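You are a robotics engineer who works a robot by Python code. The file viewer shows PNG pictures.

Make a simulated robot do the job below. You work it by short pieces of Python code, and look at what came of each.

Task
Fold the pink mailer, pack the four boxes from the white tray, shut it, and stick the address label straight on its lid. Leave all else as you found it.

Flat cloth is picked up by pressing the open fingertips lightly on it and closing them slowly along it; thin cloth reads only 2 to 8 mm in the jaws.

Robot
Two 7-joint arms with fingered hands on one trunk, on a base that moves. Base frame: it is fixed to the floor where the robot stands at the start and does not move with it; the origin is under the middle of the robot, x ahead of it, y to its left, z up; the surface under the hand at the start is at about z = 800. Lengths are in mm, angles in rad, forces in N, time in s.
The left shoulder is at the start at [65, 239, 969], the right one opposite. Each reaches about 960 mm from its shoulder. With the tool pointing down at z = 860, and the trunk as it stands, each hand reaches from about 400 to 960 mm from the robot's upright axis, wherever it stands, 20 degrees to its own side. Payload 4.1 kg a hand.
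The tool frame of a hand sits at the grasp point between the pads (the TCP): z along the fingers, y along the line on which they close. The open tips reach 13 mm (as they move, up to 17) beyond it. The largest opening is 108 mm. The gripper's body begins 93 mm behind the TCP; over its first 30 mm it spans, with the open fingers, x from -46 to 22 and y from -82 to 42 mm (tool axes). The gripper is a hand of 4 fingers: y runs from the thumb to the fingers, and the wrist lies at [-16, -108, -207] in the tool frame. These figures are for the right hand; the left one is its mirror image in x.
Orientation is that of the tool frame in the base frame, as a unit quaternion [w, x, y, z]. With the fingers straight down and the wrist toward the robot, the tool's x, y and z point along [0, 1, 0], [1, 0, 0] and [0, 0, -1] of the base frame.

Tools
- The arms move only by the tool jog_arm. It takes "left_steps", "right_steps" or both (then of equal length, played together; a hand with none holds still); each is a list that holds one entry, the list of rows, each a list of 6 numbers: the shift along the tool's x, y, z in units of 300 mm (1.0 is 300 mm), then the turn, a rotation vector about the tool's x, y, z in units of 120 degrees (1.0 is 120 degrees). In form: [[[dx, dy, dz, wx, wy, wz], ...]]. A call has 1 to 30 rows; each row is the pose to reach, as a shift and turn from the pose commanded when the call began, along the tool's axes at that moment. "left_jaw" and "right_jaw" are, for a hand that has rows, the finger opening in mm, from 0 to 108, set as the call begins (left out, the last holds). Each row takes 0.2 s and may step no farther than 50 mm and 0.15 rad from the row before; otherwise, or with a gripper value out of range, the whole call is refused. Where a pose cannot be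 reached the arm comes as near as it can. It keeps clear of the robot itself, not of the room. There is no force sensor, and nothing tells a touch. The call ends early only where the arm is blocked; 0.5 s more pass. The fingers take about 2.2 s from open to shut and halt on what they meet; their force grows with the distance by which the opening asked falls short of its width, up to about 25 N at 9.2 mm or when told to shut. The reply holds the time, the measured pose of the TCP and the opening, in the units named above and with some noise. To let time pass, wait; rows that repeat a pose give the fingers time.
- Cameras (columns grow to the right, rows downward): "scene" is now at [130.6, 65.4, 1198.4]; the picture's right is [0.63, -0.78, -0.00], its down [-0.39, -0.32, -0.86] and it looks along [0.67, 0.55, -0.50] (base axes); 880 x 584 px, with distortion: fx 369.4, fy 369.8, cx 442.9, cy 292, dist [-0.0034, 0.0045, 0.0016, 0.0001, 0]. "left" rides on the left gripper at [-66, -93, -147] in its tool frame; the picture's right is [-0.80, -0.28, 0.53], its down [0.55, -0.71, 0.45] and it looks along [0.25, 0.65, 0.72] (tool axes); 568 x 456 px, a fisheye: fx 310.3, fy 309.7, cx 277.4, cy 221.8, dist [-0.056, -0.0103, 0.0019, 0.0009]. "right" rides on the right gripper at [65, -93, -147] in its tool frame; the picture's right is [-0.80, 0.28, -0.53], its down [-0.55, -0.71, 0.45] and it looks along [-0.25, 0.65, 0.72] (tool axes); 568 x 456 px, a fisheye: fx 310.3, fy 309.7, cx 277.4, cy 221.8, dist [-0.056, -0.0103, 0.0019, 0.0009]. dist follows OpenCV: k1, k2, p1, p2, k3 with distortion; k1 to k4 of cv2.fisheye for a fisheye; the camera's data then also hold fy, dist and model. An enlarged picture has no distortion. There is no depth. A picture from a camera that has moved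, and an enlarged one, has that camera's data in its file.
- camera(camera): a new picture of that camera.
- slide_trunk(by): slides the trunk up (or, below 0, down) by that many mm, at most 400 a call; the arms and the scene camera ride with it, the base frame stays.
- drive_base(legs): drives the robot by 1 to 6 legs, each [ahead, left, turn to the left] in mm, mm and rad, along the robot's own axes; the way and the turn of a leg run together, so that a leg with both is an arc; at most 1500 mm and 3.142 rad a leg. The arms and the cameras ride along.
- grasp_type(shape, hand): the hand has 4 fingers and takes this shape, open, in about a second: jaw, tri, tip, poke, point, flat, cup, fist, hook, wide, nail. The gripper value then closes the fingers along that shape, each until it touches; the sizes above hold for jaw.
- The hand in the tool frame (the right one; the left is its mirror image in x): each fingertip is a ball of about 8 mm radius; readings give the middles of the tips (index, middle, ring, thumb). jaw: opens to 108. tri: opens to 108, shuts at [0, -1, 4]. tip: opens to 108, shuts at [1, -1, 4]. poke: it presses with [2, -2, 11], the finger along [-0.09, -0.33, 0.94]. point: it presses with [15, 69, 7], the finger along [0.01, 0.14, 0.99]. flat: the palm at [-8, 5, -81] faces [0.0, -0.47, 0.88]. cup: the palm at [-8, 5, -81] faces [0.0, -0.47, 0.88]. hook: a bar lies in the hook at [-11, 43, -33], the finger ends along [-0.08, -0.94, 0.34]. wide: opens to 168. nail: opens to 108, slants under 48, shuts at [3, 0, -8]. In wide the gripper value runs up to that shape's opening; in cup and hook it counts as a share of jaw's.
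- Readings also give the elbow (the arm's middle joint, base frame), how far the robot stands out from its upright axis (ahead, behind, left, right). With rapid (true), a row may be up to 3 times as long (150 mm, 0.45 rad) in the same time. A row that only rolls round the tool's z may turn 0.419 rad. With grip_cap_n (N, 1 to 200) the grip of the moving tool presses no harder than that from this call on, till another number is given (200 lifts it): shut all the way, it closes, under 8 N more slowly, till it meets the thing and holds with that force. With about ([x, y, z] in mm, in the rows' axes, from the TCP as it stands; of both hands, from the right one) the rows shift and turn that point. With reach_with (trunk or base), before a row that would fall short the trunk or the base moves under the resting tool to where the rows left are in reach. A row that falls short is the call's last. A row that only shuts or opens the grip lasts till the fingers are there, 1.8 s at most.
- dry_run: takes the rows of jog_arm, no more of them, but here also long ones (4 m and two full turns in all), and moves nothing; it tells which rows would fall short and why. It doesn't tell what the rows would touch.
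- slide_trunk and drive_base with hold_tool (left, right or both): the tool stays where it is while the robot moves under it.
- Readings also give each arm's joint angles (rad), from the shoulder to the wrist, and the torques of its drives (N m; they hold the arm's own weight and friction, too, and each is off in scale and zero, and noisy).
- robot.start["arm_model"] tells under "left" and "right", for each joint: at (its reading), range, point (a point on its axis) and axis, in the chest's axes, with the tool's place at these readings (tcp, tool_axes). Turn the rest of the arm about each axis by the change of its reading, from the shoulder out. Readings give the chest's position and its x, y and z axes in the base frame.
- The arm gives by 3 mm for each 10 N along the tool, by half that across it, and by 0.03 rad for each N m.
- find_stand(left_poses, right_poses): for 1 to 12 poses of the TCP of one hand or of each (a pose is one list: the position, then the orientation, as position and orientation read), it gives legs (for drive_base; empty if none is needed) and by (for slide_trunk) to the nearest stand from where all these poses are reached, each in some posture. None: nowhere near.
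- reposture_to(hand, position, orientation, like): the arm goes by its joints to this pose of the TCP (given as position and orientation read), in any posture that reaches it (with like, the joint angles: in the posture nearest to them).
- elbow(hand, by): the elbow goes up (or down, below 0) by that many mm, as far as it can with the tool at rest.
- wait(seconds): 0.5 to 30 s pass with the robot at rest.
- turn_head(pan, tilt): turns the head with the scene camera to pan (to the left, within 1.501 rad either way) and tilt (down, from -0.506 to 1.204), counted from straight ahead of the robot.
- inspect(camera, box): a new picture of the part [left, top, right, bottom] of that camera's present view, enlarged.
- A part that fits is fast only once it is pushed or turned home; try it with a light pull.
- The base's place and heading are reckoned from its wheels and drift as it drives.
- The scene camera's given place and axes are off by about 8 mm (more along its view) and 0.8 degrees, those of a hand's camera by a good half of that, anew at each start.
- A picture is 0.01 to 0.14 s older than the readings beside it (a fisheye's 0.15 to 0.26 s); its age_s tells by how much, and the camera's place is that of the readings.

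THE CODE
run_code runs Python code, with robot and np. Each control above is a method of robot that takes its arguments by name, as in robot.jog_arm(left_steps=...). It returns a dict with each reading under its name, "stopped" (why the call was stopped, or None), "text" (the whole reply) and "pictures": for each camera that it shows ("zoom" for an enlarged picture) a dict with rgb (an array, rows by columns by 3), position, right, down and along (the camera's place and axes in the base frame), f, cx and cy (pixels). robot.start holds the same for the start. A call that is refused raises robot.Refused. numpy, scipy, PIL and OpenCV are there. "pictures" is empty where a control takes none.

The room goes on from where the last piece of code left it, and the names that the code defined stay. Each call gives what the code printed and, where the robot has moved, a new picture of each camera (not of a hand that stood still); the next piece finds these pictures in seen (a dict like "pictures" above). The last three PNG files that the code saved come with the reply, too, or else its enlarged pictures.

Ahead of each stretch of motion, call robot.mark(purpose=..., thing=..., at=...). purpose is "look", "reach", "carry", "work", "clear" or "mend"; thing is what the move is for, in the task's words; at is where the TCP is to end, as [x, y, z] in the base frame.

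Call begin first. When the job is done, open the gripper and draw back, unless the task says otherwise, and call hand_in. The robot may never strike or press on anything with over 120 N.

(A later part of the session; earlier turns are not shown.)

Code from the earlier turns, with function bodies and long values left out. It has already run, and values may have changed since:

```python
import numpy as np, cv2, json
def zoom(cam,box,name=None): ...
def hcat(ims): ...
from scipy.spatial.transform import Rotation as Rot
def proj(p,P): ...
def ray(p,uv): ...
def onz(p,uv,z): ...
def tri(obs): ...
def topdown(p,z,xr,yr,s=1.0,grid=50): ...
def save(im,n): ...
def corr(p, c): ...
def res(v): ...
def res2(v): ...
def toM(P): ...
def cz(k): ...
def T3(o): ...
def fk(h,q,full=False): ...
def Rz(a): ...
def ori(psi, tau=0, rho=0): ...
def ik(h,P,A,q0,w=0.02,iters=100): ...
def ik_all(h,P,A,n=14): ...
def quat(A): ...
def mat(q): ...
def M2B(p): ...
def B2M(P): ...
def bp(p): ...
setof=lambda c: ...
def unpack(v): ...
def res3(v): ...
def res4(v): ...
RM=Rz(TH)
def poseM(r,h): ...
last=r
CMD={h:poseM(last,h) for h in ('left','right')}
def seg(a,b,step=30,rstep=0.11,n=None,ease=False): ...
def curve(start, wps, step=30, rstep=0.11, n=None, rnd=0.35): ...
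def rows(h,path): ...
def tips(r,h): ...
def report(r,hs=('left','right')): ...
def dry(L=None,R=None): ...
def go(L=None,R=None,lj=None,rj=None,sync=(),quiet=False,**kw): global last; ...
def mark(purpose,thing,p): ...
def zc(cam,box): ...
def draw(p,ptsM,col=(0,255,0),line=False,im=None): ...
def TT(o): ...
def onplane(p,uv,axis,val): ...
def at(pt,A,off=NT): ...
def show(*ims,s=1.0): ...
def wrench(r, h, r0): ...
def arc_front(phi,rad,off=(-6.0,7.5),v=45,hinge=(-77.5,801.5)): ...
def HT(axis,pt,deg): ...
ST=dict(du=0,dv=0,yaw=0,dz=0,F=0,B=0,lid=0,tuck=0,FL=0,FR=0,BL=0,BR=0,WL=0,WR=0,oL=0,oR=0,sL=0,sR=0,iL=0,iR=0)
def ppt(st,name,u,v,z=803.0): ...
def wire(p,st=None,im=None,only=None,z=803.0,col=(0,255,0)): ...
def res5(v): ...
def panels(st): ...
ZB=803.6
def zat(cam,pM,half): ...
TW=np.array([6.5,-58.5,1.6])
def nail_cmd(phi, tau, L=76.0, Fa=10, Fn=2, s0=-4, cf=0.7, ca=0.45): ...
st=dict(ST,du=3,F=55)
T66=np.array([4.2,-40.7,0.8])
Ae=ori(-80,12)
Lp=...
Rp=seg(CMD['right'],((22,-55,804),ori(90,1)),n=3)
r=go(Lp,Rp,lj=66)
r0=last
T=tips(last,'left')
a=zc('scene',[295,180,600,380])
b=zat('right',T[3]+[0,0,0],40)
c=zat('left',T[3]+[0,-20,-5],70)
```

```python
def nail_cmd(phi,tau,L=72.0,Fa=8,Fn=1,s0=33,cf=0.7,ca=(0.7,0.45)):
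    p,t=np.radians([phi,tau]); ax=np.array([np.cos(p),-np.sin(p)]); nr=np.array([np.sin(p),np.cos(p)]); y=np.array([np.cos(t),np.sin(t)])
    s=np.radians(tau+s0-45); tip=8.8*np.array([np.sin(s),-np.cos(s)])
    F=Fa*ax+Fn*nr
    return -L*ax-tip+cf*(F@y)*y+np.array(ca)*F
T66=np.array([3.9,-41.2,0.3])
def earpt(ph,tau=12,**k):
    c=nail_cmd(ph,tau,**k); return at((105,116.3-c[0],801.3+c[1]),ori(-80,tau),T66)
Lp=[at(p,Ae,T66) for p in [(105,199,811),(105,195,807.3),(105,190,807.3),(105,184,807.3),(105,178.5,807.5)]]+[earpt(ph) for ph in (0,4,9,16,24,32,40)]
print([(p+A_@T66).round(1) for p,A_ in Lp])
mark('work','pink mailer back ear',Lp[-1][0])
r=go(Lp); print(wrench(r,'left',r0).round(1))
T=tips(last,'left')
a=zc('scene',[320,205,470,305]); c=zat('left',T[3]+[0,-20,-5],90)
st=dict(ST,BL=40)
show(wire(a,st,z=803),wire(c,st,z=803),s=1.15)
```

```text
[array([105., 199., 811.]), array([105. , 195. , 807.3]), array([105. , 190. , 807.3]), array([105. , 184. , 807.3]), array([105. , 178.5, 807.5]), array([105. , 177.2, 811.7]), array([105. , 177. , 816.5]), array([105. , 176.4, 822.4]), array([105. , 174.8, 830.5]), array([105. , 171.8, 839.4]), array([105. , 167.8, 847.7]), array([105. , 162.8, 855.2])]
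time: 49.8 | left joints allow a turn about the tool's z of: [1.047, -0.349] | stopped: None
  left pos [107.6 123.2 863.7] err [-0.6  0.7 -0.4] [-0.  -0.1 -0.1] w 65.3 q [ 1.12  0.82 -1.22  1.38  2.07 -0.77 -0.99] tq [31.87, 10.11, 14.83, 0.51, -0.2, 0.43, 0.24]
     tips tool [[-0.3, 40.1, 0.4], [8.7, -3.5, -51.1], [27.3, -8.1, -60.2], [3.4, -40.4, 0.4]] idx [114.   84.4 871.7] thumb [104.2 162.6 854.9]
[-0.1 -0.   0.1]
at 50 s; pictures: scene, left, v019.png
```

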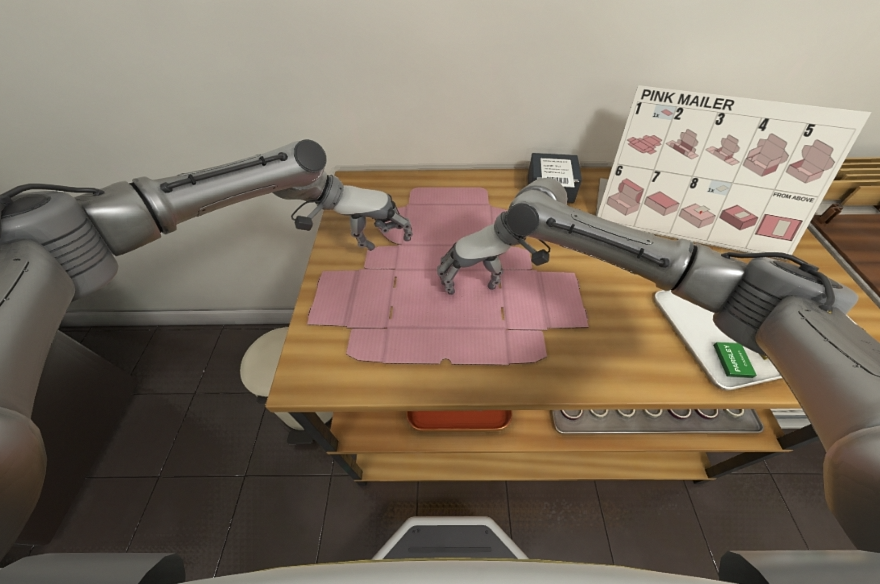

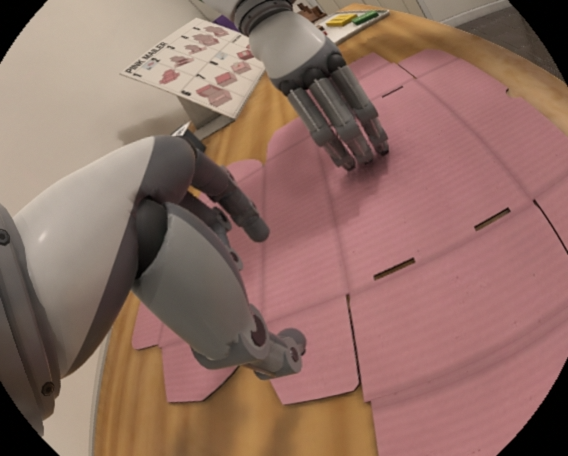

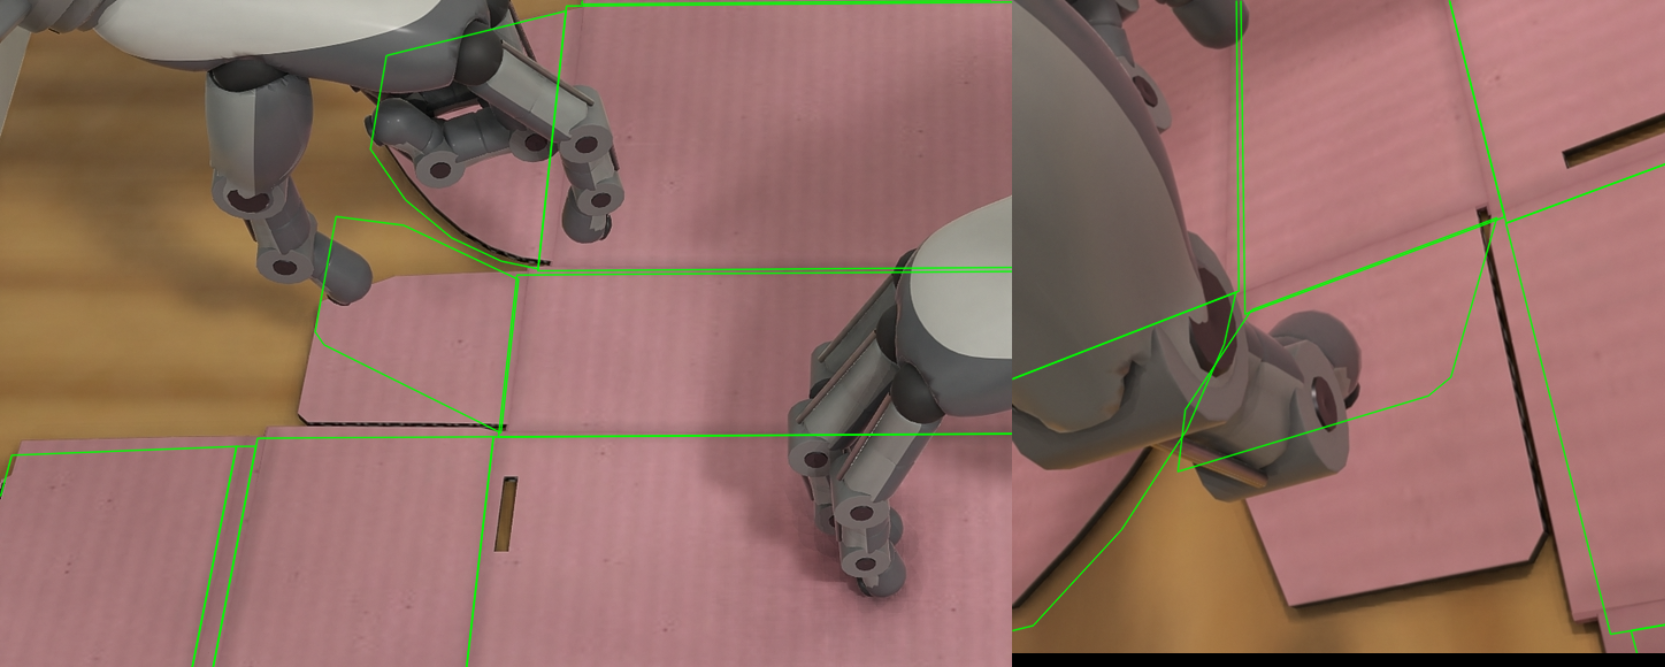

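```python
a=zc('scene',[255,160,600,425]); 
ST.update(du=4,dv=-2,yaw=-1.2)
im=wire(a,z=803)
im=draw(a,[(-228,y,800) for y in range(-300,314,51)]+[(x,313,800) for x in range(-228,460,57)],col=(255,0,0),line=True,im=im)
show(im,s=1.6)
c=zc('left',[60,300,260,456]); d=zc('right',[0,20,240,260])
tb=[(-228,y,800) for y in range(-300,314,51)]+[(x,313,800) for x in range(-228,460,57)]
show(draw(c,tb[13:],col=(255,0,0),line=True),draw(d,tb,col=(255,0,0),line=True,im=wire(d,z=803)),s=1.3)
```

```text
at 50 s; pictures: v020.png, v021.png
```

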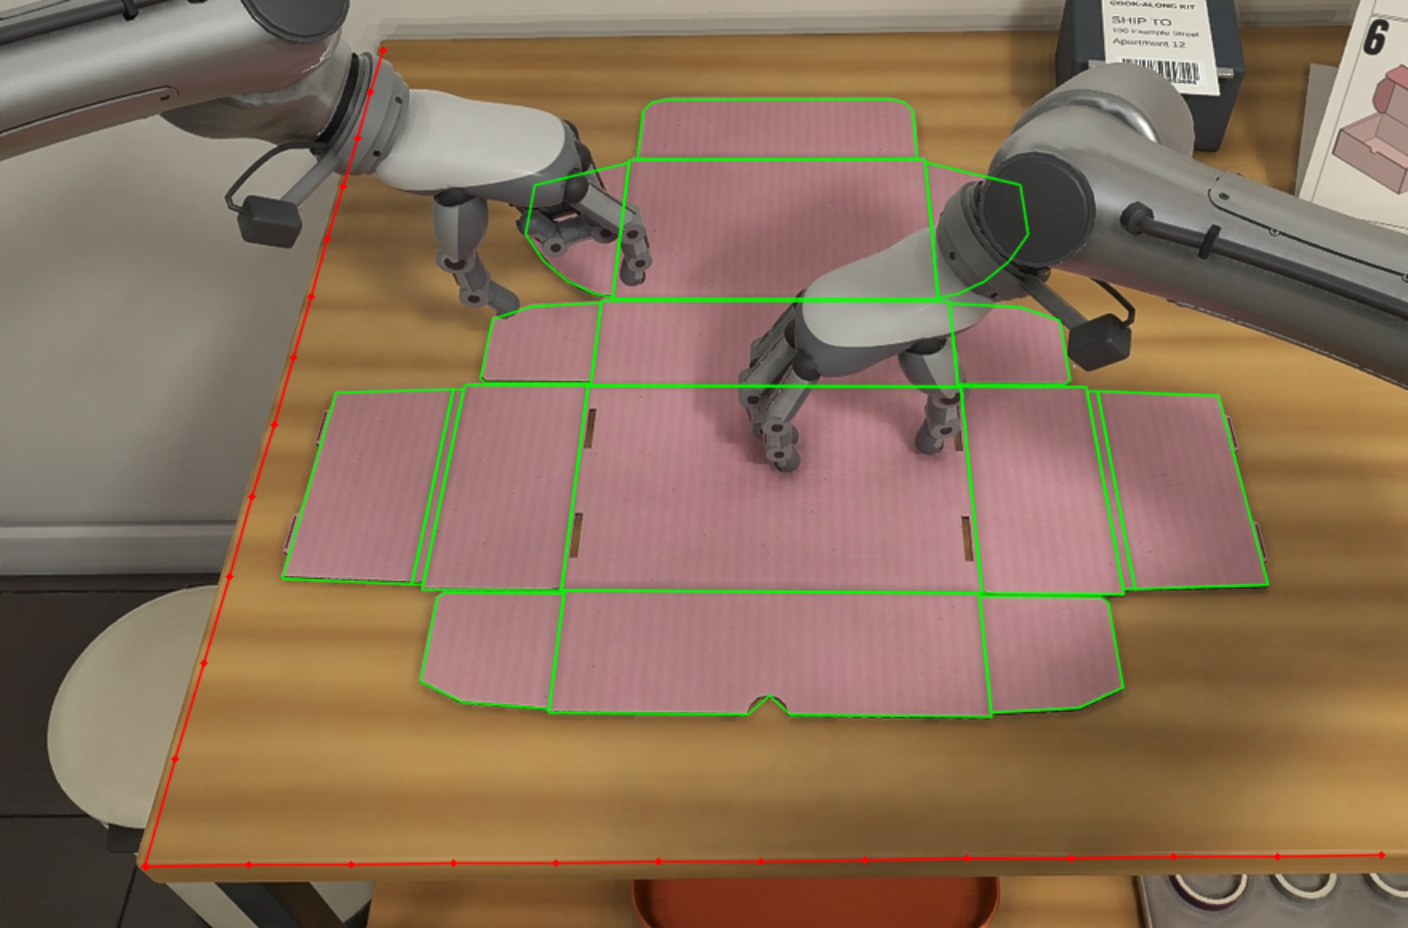

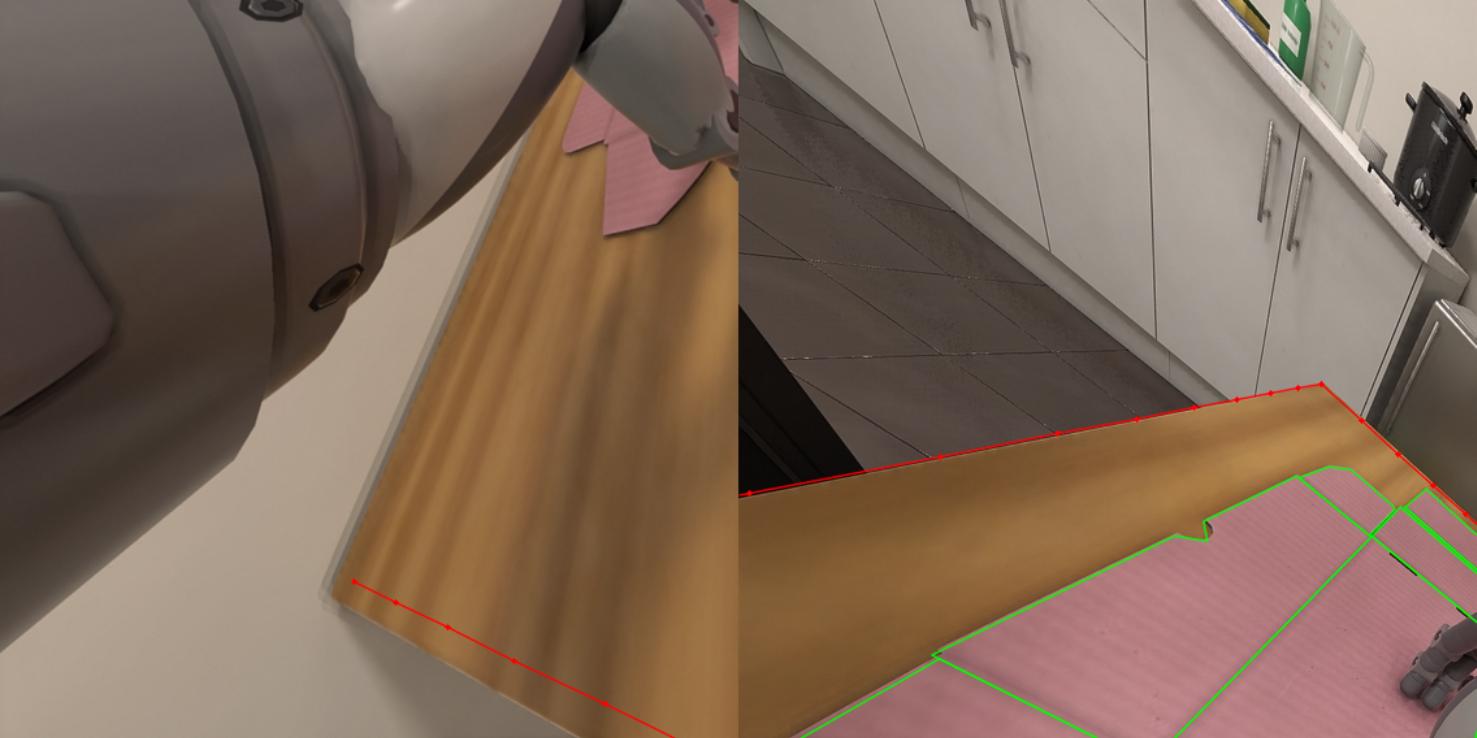

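```python
def chestM(r=None):
    r=r or last; return B2M(np.array(r['chest position'])),RM.T@np.array(r['chest axes']).T
def track(h,path,q=None,w=0.05,show_all=False,dz=0):
    c,Rc=chestM(); c=c+[0,0,dz]; q=np.array(last[h+'_joint angles'] if q is None else q); out=[]
    for p,A in path:
        q,e,m,el=ik(h,Rc.T@(np.array(p)-c),Rc.T@A,q,w=w,iters=25); out.append((e,m,q,c+Rc@el))
    if show_all:
        for (p,A),(e,m,q,el) in zip(path,out): print('   ',np.round(p,0),'e',round(e,1),'m',round(m,2),q.round(2),el.round(0))
    print('max err',round(max(o[0] for o in out),1),'min margin',round(min(o[1] for o in out),2),'end q',q.round(2),'elbow',out[-1][3].round(0))
    return q
T80=np.array([5.5,-48,3.0])
def frontpath(cu,cv,psi,tau0,vrel=70):
    P=[]
    for ph,rad,t in [(-4,70,tau0),(10,69,tau0),(30,64,tau0-5),(60,58,tau0-17),(90,58,tau0-27),(120,58,tau0-35)]:
        a=np.radians(ph); P.append(at((cu-77.3-rad*np.cos(a)-8.5*np.sin(a),cv+vrel,801.5+rad*np.sin(a)-8.5*np.cos(a)),ori(psi,t),T80))
    return P
for cv,psi,tau0 in [(190,0,55),(190,-30,55),(190,-45,60),(0,0,55),(0,-25,55)]:
    fp=frontpath(-93,cv,psi,tau0)
    path=curve(CMD['left'],[((20,280,910),ori(-70,15)),((-230,cv+110,900),ori(psi-10,35)),fp[0]])
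    print(cv,psi,tau0); q=track('left',path); q=track('left',fp,q,show_all=True)
```

```text
190 0 55
max err 0.0 min margin 0.01 end q [-0.76 -0.09 -0.15  2.08 -0.6   0.27  0.5 ] elbow [-760.  175.  924.]
    [-214.  254.  829.] e 0.0 m 0.33 [-0.76 -0.07 -0.17  2.09 -0.55  0.25  0.46] [-761.  179.  925.]
    [-215.  254.  846.] e 0.0 m 0.35 [-0.77 -0.05 -0.19  2.14 -0.54  0.2   0.46] [-766.  186.  927.]
    [-201.  254.  865.] e 0.0 m 0.28 [-0.72  0.04 -0.24  2.24 -0.63 -0.03  0.58] [-761.  223.  919.]
    [-171.  254.  879.] e 0.0 m 0.14 [-0.52  0.37 -0.4   2.37 -0.61 -0.6   0.76] [-700.  351.  903.]
    [-138.  254.  885.] e 0.0 m 0.09 [-0.28  0.54 -0.49  2.43 -0.39 -1.    0.79] [-608.  419.  900.]
    [-105.  254.  875.] e 0.0 m 0.13 [-0.1   0.61 -0.51  2.38 -0.19 -1.2   0.8 ] [-537.  443.  905.]
max err 0.0 min margin 0.09 end q [-0.1   0.61 -0.51  2.38 -0.19 -1.2   0.8 ] elbow [-537.  443.  905.]
190 -30 55
max err 0.0 min margin 0.03 end q [-0.58  0.82 -0.49  2.23  0.7   0.33 -0.33] elbow [-701.  494.  999.]
    [-221.  243.  829.] e 0.0 m 0.29 [-0.58  0.81 -0.48  2.23  0.67  0.33 -0.3 ] [-702.  491.  997.]
    [-221.  243.  846.] e 0.0 m 0.24 [-0.61  0.8  -0.44  2.27  0.63  0.28 -0.27] [-711.  486.  998.]
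    [-208.  241.  865.] e 0.0 m 0.15 [-0.61  0.73 -0.34  2.36  0.58  0.03 -0.19] [-717.  468.  984.]
    [-178.  237.  879.] e 0.0 m 0.06 [-0.49  0.65 -0.26  2.46  0.46 -0.43 -0.  ] [-680.  454.  950.]
    [-146.  235.  885.] e 0.0 m 0.05 [-0.3   0.72 -0.3   2.47  0.39 -0.72  0.2 ] [-609.  479.  941.]
    [-113.  233.  875.] e 0.0 m 0.11 [-0.12  0.8  -0.39  2.4   0.41 -0.88  0.33] [-539.  502.  951.]
max err 0.0 min margin 0.05 end q [-0.12  0.8  -0.39  2.4   0.41 -0.88  0.33] elbow [-539.  502.  951.]
190 -45 60
max err 0.0 min margin 0.15 end q [-0.53  0.21  0.31  2.13  2.02 -1.07 -1.5 ] elbow [-705.  315.  895.]
    [-228.  241.  831.] e 0.0 m 0.38 [-0.53  0.2   0.31  2.14  2.01 -1.07 -1.5 ] [-704.  312.  894.]
    [-228.  241.  848.] e 0.0 m 0.33 [-0.54  0.21  0.32  2.19  2.   -1.05 -1.45] [-708.  316.  897.]
    [-216.  238.  867.] e 0.0 m 0.22 [-0.53  0.3   0.27  2.3   1.86 -0.94 -1.28] [-705.  344.  904.]
    [-187.  233.  882.] e 0.0 m 0.09 [-0.46  0.48  0.1   2.43  1.43 -0.78 -0.82] [-673.  410.  917.]
    [-155.  229.  888.] e 0.0 m 0.07 [-0.31  0.58 -0.02  2.45  1.09 -0.85 -0.45] [-615.  445.  918.]
    [-123.  226.  879.] e 0.0 m 0.13 [-0.16  0.66 -0.14  2.39  0.94 -0.93 -0.25] [-556.  468.  924.]
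max err 0.0 min margin 0.07 end q [-0.16  0.66 -0.14  2.39  0.94 -0.93 -0.25] elbow [-556.  468.  924.]
0 0 55
max err 0.0 min margin 0.0 end q [-0.23  0.44 -1.07  1.91 -1.69 -1.07  1.77] elbow [-603.  372.  877.]
    [-214.   64.  829.] e 0.0 m 0.6 [-0.21  0.45 -1.1   1.91 -1.67 -1.1   1.76] [-594.  377.  877.]
    [-215.   64.  846.] e 0.0 m 0.55 [-0.2   0.45 -1.11  1.96 -1.64 -1.1   1.71] [-593.  378.  878.]
    [-201.   64.  865.] e 0.0 m 0.45 [-0.22  0.41 -1.07  2.06 -1.48 -1.05  1.51] [-597.  364.  873.]
    [-171.   64.  879.] e 0.0 m 0.32 [-0.19  0.29 -0.99  2.2  -1.09 -1.1   1.09] [-583.  319.  857.]
    [-138.   64.  885.] e 0.0 m 0.27 [-0.07  0.18 -0.91  2.24 -0.8  -1.29  0.83] [-535.  282.  847.]
    [-105.   64.  875.] e 0.0 m 0.31 [ 0.04  0.13 -0.82  2.2  -0.59 -1.42  0.74] [-487.  264.  847.]
max err 0.0 min margin 0.27 end q [ 0.04  0.13 -0.82  2.2  -0.59 -1.42  0.74] elbow [-487.  264.  847.]
0 -25 55
max err 15.0 min margin 0.0 end q [-0.67  0.06 -0.54  2.02 -0.76  0.23  0.53] elbow [-747.  222.  910.]
    [-219.   54.  829.] e 0.0 m 0.47 [-0.67  0.07 -0.55  2.03 -0.7   0.21  0.48] [-747.  227.  910.]
    [-219.   54.  846.] e 0.0 m 0.43 [-0.66  0.1  -0.58  2.09 -0.69  0.15  0.48] [-747.  237.  910.]
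    [-206.   53.  865.] e 0.0 m 0.33 [-0.56  0.2  -0.67  2.18 -0.76 -0.11  0.62] [-719.  280.  896.]
    [-176.   50.  879.] e 0.0 m 0.2 [-0.23  0.42 -0.87  2.32 -0.63 -0.71  0.73] [-598.  369.  875.]
    [-144.   48.  885.] e 0.0 m 0.15 [ 0.02  0.46 -0.92  2.36 -0.38 -1.06  0.7 ] [-500.  383.  874.]
    [-111.   46.  875.] e 0.0 m 0.2 [ 0.18  0.46 -0.9   2.32 -0.18 -1.23  0.71] [-434.  382.  884.]
max err 0.0 min margin 0.15 end q [ 0.18  0.46 -0.9   2.32 -0.18 -1.23  0.71] elbow [-434.  382.  884.]
at 50 s; pictures: none, as the robot has not moved
```

```python
mark('reach','pink mailer front wall',(-235,64,840))
r=robot.grasp_type(shape='jaw',hand='left'); last=r
fp=frontpath(-93,0,0,55)
Lp=curve(CMD['left'],[((30,170,895),ori(-55,15)),((-110,115,900),ori(-15,25)),((-215,66,875),ori(0,45))],step=34)
Ap=ori(88.8,1)
Rp=seg(CMD['right'],((20,-54,820),ori(90,1)),n=3)+seg(((20,-54,820),ori(90,1)),((4,-47,820),Ap),n=5,ease=True)
Rp2=seg(((4,-47,820),Ap),((4,-47,807.5),Ap),n=4,ease=True)
dry(Lp,(Rp+Rp2+[Rp2[-1]]*30)[:len(Lp)])
print(len(Lp))
r=go(Lp[:3],Rp[:3],lj=80,quiet=True)
r=go(Lp[3:],Rp[3:]+Rp2,rj=104)
Rp=seg(CMD['right'],((-36,-46,807.5),ori(89.3,1)),n=5,ease=True)
mark('work','pink mailer',(-93,-45,807.5))
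r=go(None,Rp)
a=zc('scene',[255,160,600,425]); show(wire(a,dict(ST,du=-36,dv=-0.7,yaw=-0.7),z=803),s=1.5)
```

```text
every row is in reach
left fingertips at the last pose, as now bent (base frame): [[355.0, 470.0, 915.0], [345.0, 486.0, 910.0], [336.0, 502.0, 915.0], [269.0, 448.0, 830.0]]
right fingertips at the last pose, as now bent (base frame): [[531.0, 483.0, 805.0], [547.0, 491.0, 805.0], [561.0, 500.0, 809.0], [576.0, 411.0, 806.0]]
18
time: 56.5 | left joints allow a turn about the tool's z of: [1.571, -1.222] | right joints allow a turn about the tool's z of: [2.618, -2.793] | stopped: None
  left pos [-215.2   66.3  873.6] err [-0.2  0.3 -1.4] [ 0.  -0.2 -0.3] w 81.5 q [-0.12  0.47 -1.21  2.16 -1.34 -1.24  1.41] tq [3.08, 2.02, 2.28, 8.85, -1.27, 0.35, 0.38]
     tips tool [[-8.3, 48.2, 4.7], [9.9, 47.8, 5.4], [28.1, 49.3, 0.1], [5.1, -48.9, 3.3]] idx [-178.    57.7  904.5] thumb [-247.3   71.6  836.6]
  right pos [  2.8 -47.3 813.5] err [-1.2 -0.3  6. ] [ 0.6 -0.2 -0.1] w 104.7 q [ 0.86  0.66 -1.02  1.7   1.4  -1.   -0.57] tq [13.66, 6.85, 5.89, 3.74, -0.54, 0.17, 0.04]
     tips tool [[9.0, 59.1, 4.1], [-10.7, 58.2, 3.6], [-28.3, 59.7, 0.5], [-6.8, -59.0, 2.6]] idx [ -4.9  12.1 811. ] thumb [   8.2 -106.3  809.3]
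time: 58.0 | right joints allow a turn about the tool's z of: [2.269, -2.967] | stopped: None
  right pos [-35.5 -44.4 813.2] err [0.5 1.6 5.7] [ 0.2 -0.3 -0. ] w 104.2 q [ 0.8   0.7  -1.04  1.84  1.32 -0.99 -0.47] tq [11.47, 8.1, 5.17, 4.69, 0.09, -1.05, 0.07]
     tips tool [[9.0, 59.1, 4.1], [-8.5, 61.9, 3.8], [-28.3, 59.7, 0.5], [-6.6, -58.5, 2.3]] idx [-43.7  14.9 810.3] thumb [ -29.6 -102.9  809.7]
at 58 s; pictures: scene, right, left, v022.png
```

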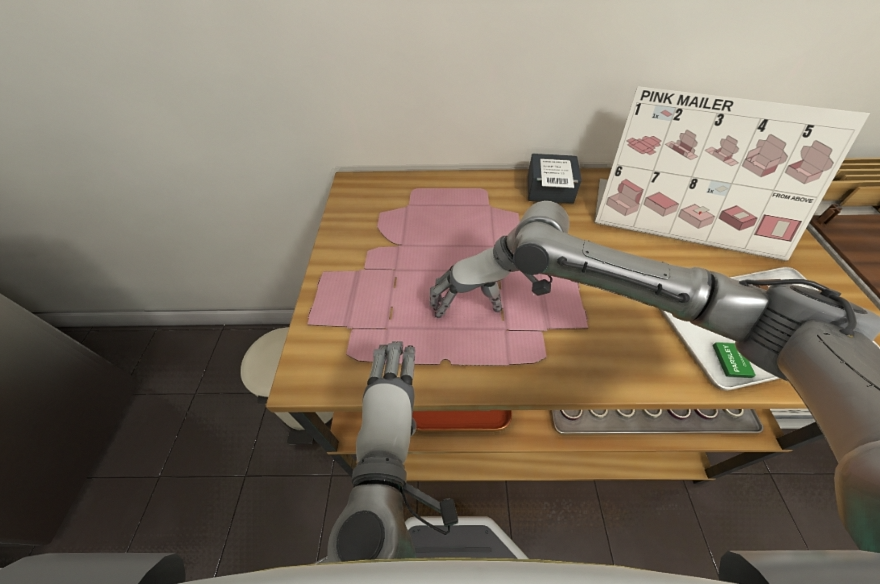

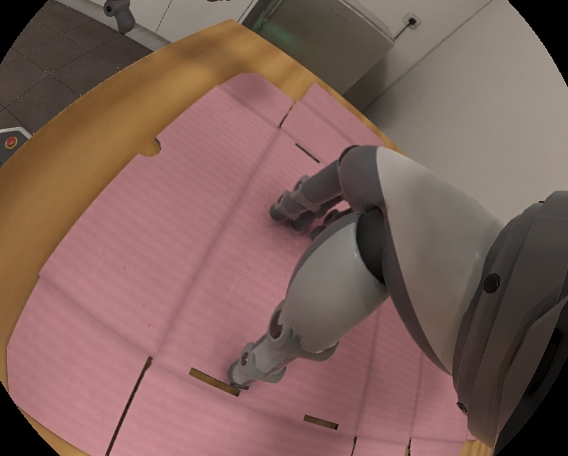

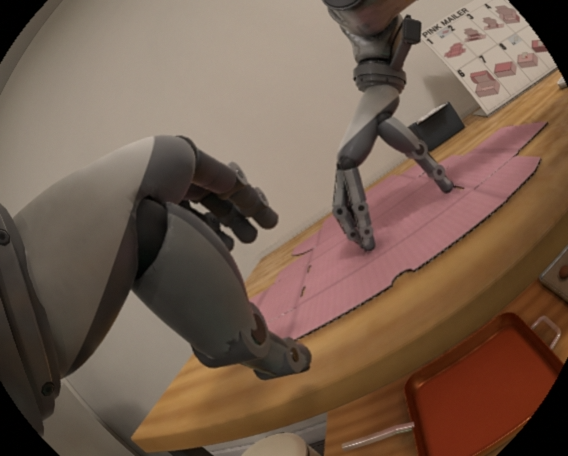

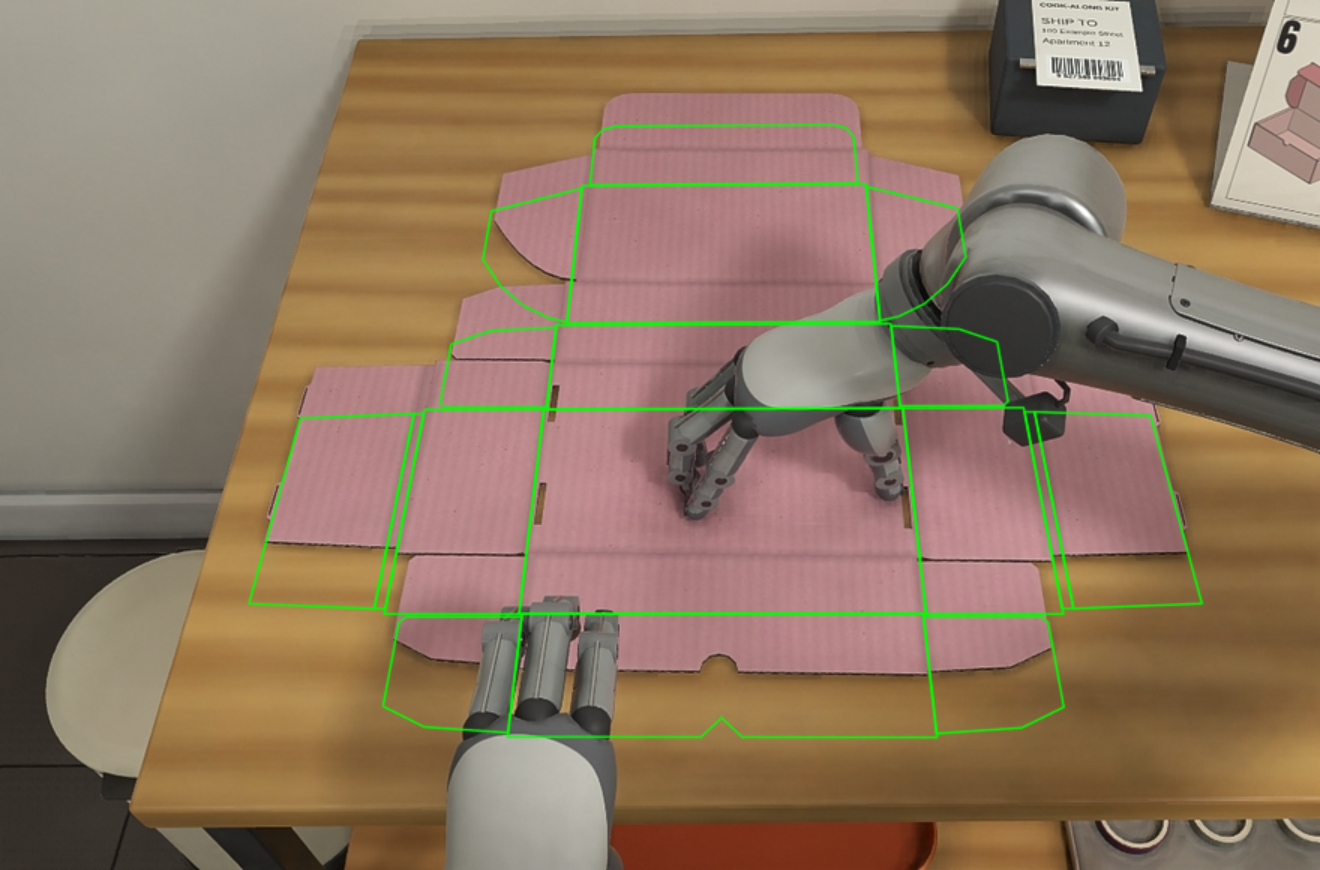

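```python
def Rv(deg): return Rot.from_rotvec(np.array([0,-1.,0])*np.radians(deg)).as_matrix()   # back wall turning up
CU,CV=-93,190
F60=np.array([10,38,4.0])
def lidpath(a0,b,k=1.0,a1=None,rad=148,vrel=146):
    P=[]
    for ph in (-4,10,30,50,70,90,110,125):
        a=a0 if a1 is None else a0+(a1-a0)*max(ph,0)/125
        A=Rv(k*max(ph,0))@ori(90+a,-90+b); t=np.radians(ph)
        P.append(at((CU+77.3+rad*np.cos(t)+8.5*np.sin(t),CV+vrel,801.5+rad*np.sin(t)-8.5*np.cos(t)),A,F60))
    return P
for a0,b,k,a1 in [(35,20,0.9,5),(20,25,0.9,0)]:
    lp=lidpath(a0,b,k,a1); c,Rc=chestM()
    print(a0,b)
    for q,m,el in ik_all('left',Rc.T@(lp[0][0]-c),Rc.T@lp[0][1],14)[:4]:
        print('  start',round(m,2),q.round(2)); track('left',lp,q)
# thumb-beneath variant
P=[]
for ph in (-4,10,30,50,70,90,110,125):
    t=np.radians(ph); A=Rv(0.6*max(ph,0))@ori(-60,70)
    P.append(at((CU+77.3+148*np.cos(t)+8.5*np.sin(t),CV+146,801.5+148*np.sin(t)-8.5*np.cos(t)),A,TW))
for q,m,el in ik_all('left',Rc.T@(P[0][0]-c-[0,0,-100]),Rc.T@P[0][1],14)[:4]:
    print('  thumb start',round(m,2),q.round(2)); track('left',P,q,dz=-100)
TR80=np.array([-5.5,-48,3.0])
def frontR(cu,cv,psi,tau0,vrel=-65):
    P=[]
    for ph,rad,t in [(-4,70,tau0),(10,69,tau0),(30,64,tau0-5),(60,58,tau0-17),(90,58,tau0-27),(120,58,tau0-35)]:
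        a=np.radians(ph); P.append(at((cu-77.3-rad*np.cos(a)-8.5*np.sin(a),cv+vrel,801.5+rad*np.sin(a)-8.5*np.cos(a)),ori(psi,t),TR80))
    return P
for psi in (0,25):
    fp=frontR(CU,CV,psi,55); print('R front',psi)
    q=track('right',curve(CMD['right'],[((0,50,830),ori(90,6)),((-150,90,900),ori(45,30)),fp[0]])); track('right',fp,q,show_all=True)
```

```text
35 20
  start 0.89 [ 0.81  0.96 -1.11  0.92 -1.09  0.85 -1.22]
max err 151.4 min margin 0.0 end q [ 0.15 -0.15  1.05  1.45 -1.41  1.65 -3.  ] elbow [-452.  204.  854.]
  start 0.62 [ 0.53  0.57 -0.14  1.31  1.05 -1.39  2.32]
max err 0.0 min margin 0.47 end q [-0.19  0.15  0.58  1.84  2.13 -1.14 -0.1 ] elbow [-576.  312.  857.]
  start 0.54 [ 0.66  0.9  -0.7   1.34  1.45 -1.    2.46]
max err 0.0 min margin 0.47 end q [-0.11  1.11 -0.78  1.81  0.79  0.98  1.39] elbow [-537.  569. 1039.]
20 25
  start 0.76 [ 0.75  0.8  -0.64  1.15  1.46 -1.25  2.13]
max err 0.0 min margin 0.4 end q [-0.23  1.01 -0.6   1.89  0.78  0.82  1.29] elbow [-575.  551. 1016.]
  start 0.67 [ 0.9   0.87 -1.13  0.71 -1.12  1.08 -1.49]
max err 169.4 min margin 0.0 end q [ 0.12 -0.2   1.04  1.53 -1.42  1.55 -3.  ] elbow [-466.  186.  854.]
  thumb start 0.69 [ 0.68  0.78 -0.98  0.72  0.28  1.31  0.9 ]
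max err 0.0 min margin 0.31 end q [ 0.07  0.96 -0.43  1.53 -0.07  1.7  -0.16] elbow [-474.  542.  903.]
  thumb start 0.55 [ 0.63  0.62 -0.47  0.58 -0.25  1.38  1.08]
max err 0.0 min margin 0.29 end q [ 0.05  0.83 -0.26  1.5  -0.18  1.72 -0.01] elbow [-478.  514.  869.]
  thumb start 0.46 [ 0.63  0.39  0.6   0.92  1.85 -1.55 -1.49]
max err 0.0 min margin 0.03 end q [ 0.18  0.25  0.75  1.66  2.6  -1.98 -2.13] elbow [-429.  350.  776.]
  thumb start 0.44 [ 1.02  0.84 -1.67  0.47 -2.28 -1.52 -2.16]
max err 95.4 min margin 0.0 end q [ 0.15  1.11 -0.31  1.51 -2.86 -1.72 -3.  ] elbow [-452.  573.  960.]
R front 0
max err 0.0 min margin 0.31 end q [-0.05 -0.02 -1.29  1.5  -1.68 -1.28  1.65] elbow [-536. -205.  847.]
    [-214.  130.  829.] e 0.0 m 0.39 [-0.05 -0.02 -1.3   1.5  -1.67 -1.29  1.65] [-535. -205.  847.]
    [-215.  130.  846.] e 0.0 m 0.38 [-0.05 -0.02 -1.3   1.55 -1.66 -1.28  1.59] [-536. -204.  847.]
    [-201.  130.  865.] e 0.0 m 0.35 [-0.07 -0.05 -1.26  1.64 -1.56 -1.24  1.45] [-540. -192.  848.]
    [-171.  130.  879.] e 0.0 m 0.25 [-0.06 -0.15 -1.18  1.74 -1.29 -1.25  1.16] [-534. -156.  855.]
    [-138.  130.  885.] e 0.0 m 0.17 [ 0.03 -0.23 -1.09  1.77 -1.04 -1.35  0.97] [-499. -128.  863.]
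    [-105.  130.  875.] e 0.0 m 0.15 [ 0.17 -0.25 -1.    1.73 -0.83 -1.45  0.92] [-453. -119.  872.]
max err 0.0 min margin 0.15 end q [ 0.17 -0.25 -1.    1.73 -0.83 -1.45  0.92] elbow [-453. -119.  872.]
R front 25
max err 0.0 min margin 0.31 end q [-0.03  0.2  -1.24  1.7  -1.64 -0.81  1.69] elbow [-525. -287.  847.]
    [-219.  141.  829.] e 0.0 m 0.61 [ 0.01  0.21 -1.28  1.7  -1.61 -0.85  1.69] [-512. -291.  848.]
    [-219.  141.  846.] e 0.0 m 0.61 [ 0.02  0.21 -1.29  1.75 -1.56 -0.86  1.62] [-510. -291.  848.]
    [-206.  142.  865.] e 0.0 m 0.56 [-0.01  0.16 -1.25  1.84 -1.36 -0.83  1.37] [-520. -273.  846.]
    [-176.  145.  879.] e 0.0 m 0.46 [ 0.04  0.06 -1.2   1.95 -0.92 -0.98  0.94] [-500. -233.  846.]
    [-144.  147.  885.] e 0.0 m 0.39 [ 0.17 -0.01 -1.14  1.97 -0.63 -1.2   0.78] [-448. -207.  854.]
    [-111.  149.  875.] e 0.0 m 0.37 [ 0.31 -0.03 -1.07  1.92 -0.42 -1.33  0.75] [-398. -197.  868.]
max err 0.0 min margin 0.37 end q [ 0.31 -0.03 -1.07  1.92 -0.42 -1.33  0.75] elbow [-398. -197.  868.]
at 58 s; pictures: none, as the robot has not moved
```

```python
TWR=np.array([-6.8,-59,2.4])
AL_=ori(-80,7); AR_=ori(82,7)
def B_(u,v,st=None): return ppt(st or ST,'base',u,v)[:2]
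pl=B_(91,214); pr=B_(94,-204); print(pl,pr)
Lp=curve(CMD['left'],[((-110,115,900),ori(-15,25)),((35,165,880),ori(-62,12)),at((*pl,822),AL_,TW)],step=36)+[at((*pl,z),AL_,TW) for z in (814,809,806)]
Rp=curve(CMD['right'],[((-30,-50,835),ori(89,3)),at((pr[0]-8,pr[1]+5,835),AR_,TWR),at((*pr,822),AR_,TWR)],n=len(Lp)-3)+[at((*pr,z),AR_,TWR) for z in (814,808.5,805)]
dry(Lp,Rp); print(len(Lp))
mark('reach','pink mailer',Rp[-1][0])
r=go(Lp,Rp,lj=104)
c=zat('left',tips(last,'left')[3],70); d=zat('right',tips(last,'right')[3],70); show(wire(c,z=803),wire(d,z=803),s=1.3)
```

```text
[ 99.46172005 210.04730605] [  93.70713059 -207.9238469 ]
every row is in reach
left fingertips at the last pose, as now bent (base frame): [[584.0, 626.0, 815.0], [599.0, 636.0, 815.0], [614.0, 646.0, 821.0], [540.0, 712.0, 806.0]]
right fingertips at the last pose, as now bent (base frame): [[654.0, 449.0, 819.0], [671.0, 456.0, 819.0], [689.0, 459.0, 823.0], [703.0, 340.0, 807.0]]
21
time: 62.7 | left joints allow a turn about the tool's z of: [0.873, -0.349] | right joints allow a turn about the tool's z of: [3.84, -1.047] | stopped: None
  left pos [105.6 151.8 817.1] err [ 2.4 -0.1  2.4] [ 0.6 -0.1 -0. ] w 104.1 q [ 1.1   0.79 -1.31  1.3   2.05 -0.76 -1.04] tq [29.1, 11.31, 10.05, -0.34, -0.68, 0.6, 0.07]
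     tips tool [[-9.1, 60.2, 3.9], [9.5, 59.3, 5.6], [28.6, 59.9, -0.1], [7.7, -60.0, 1.4]] idx [107.   90.9 819.9] thumb [102.9 211.7 809. ]
  right pos [  93.4 -147.6  816.8] err [-1.7  1.7  2.2] [-0.3  0.1 -0.2] w 104.2 q [ 0.86  0.7  -0.86  1.36  1.67 -1.02 -0.93] tq [17.77, 11.01, 8.03, 4.6, -0.27, 0.48, 0.12]
     tips tool [[9.0, 59.1, 4.1], [-8.1, 59.2, 4.3], [-28.3, 59.7, 0.5], [-7.2, -60.4, 1.8]] idx [ 92.9 -87.8 819.7] thumb [  92.  -207.8  807.9]
at 63 s; pictures: scene, right, left, v023.png
```

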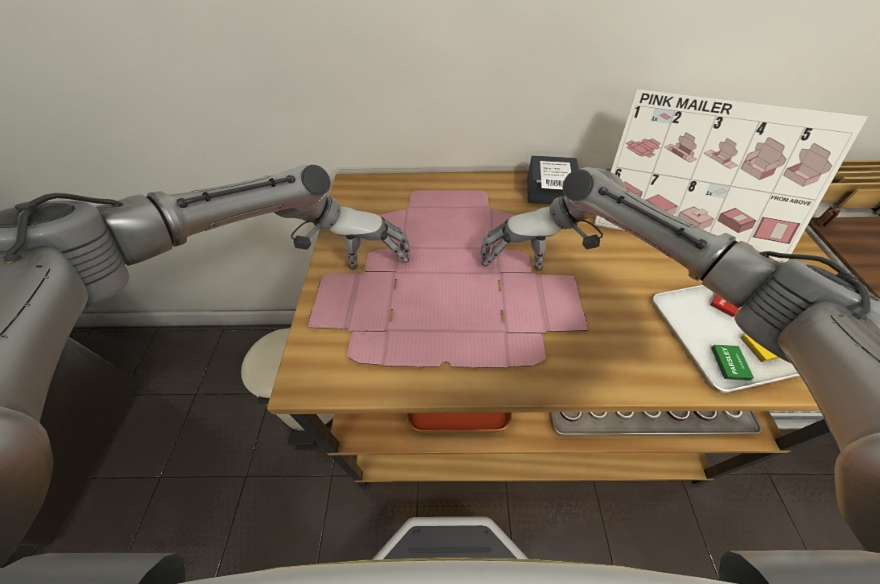

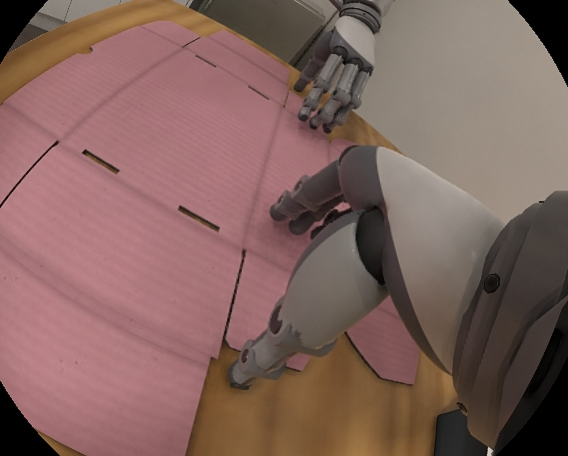

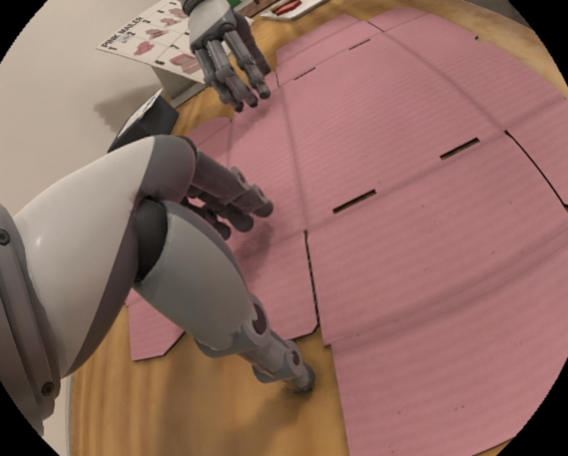

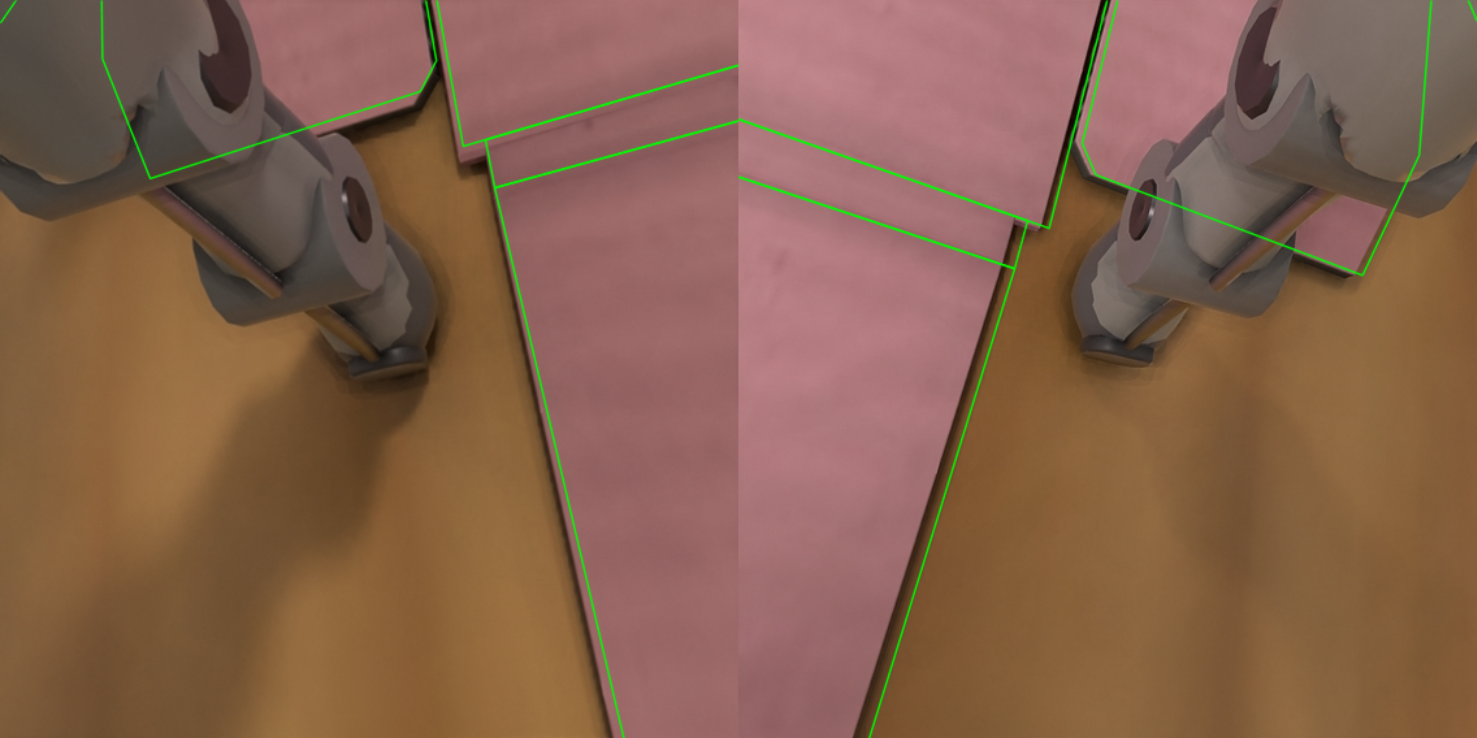

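```python
fin=dict(ST,du=CU,dv=CV,yaw=0)
l1=B_(79.5,213)+[-1.5,0]; r1=B_(83.0,-195)+[1,0]; l2=B_(79.5,213,fin)+[-2,0]; r2=B_(83.0,-195,fin)+[0.5,1]
Lp=seg(CMD['left'],at((*l1,806),AL_,TW),n=3)+seg(at((*l1,806),AL_,TW),at((*l2,806),AL_,TW),n=15,ease=True)
Lp=[(p-np.array([0,0,2.0 if (p+A@TW)[1]>332 else 0]),A) for p,A in Lp]
Rp=seg(CMD['right'],at((*r1,805),AR_,TWR),n=3)+seg(at((*r1,805),AR_,TWR),at((*r2,805),AR_,TWR),n=15,ease=True)
dry(Lp,Rp)
mark('work','pink mailer',Rp[-1][0])
r=go(Lp,Rp)
ST.update(du=CU,dv=CV,yaw=0)
a=zc('scene',[150,190,510,440]); show(draw(a,tb,col=(255,0,0),line=True,im=wire(a,z=803)),s=1.5)
```

```text
every row is in reach
left fingertips at the last pose, as now bent (base frame): [[405.0, 743.0, 816.0], [420.0, 754.0, 815.0], [435.0, 764.0, 820.0], [350.0, 850.0, 803.0]]
right fingertips at the last pose, as now bent (base frame): [[475.0, 591.0, 818.0], [492.0, 595.0, 818.0], [510.0, 601.0, 822.0], [524.0, 481.0, 806.0]]
time: 67.3 | left joints allow a turn about the tool's z of: [2.443, -0.524] | right joints allow a turn about the tool's z of: [2.094, -2.967] | stopped: None
  left pos [-10.6 344.1 811.4] err [ 1.3 -0.8 -1.3] [-0.1 -0.2 -0.2] w 104.2 q [ 0.84  1.22 -1.17  1.57  2.21 -0.82 -1.32] tq [24.01, 16.16, 13.73, 1.36, -0.12, 0.36, 0.41]
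     tips tool [[-9.1, 60.2, 3.9], [9.5, 59.3, 5.6], [28.6, 59.9, -0.1], [7.7, -60.0, 1.4]] idx [ -9.4 283.2 815. ] thumb [-13.  403.9 802.6]
  right pos [ -9.6  55.2 816. ] err [-1.4  0.6  1.4] [-0.6  0.2 -0.1] w 103.1 q [ 0.83  0.49 -1.06  1.7   1.16 -0.89 -0.29] tq [15.11, 2.59, 8.2, 6.22, -0.28, 1.42, 0.11]
     tips tool [[9.0, 59.1, 4.1], [-8.1, 59.2, 4.3], [-28.3, 59.7, 0.5], [-7.2, -60.4, 1.8]] idx [-10.2 115.1 818.5] thumb [-10.8  -5.  807.5]
at 67 s; pictures: scene, right, left, v024.png
```

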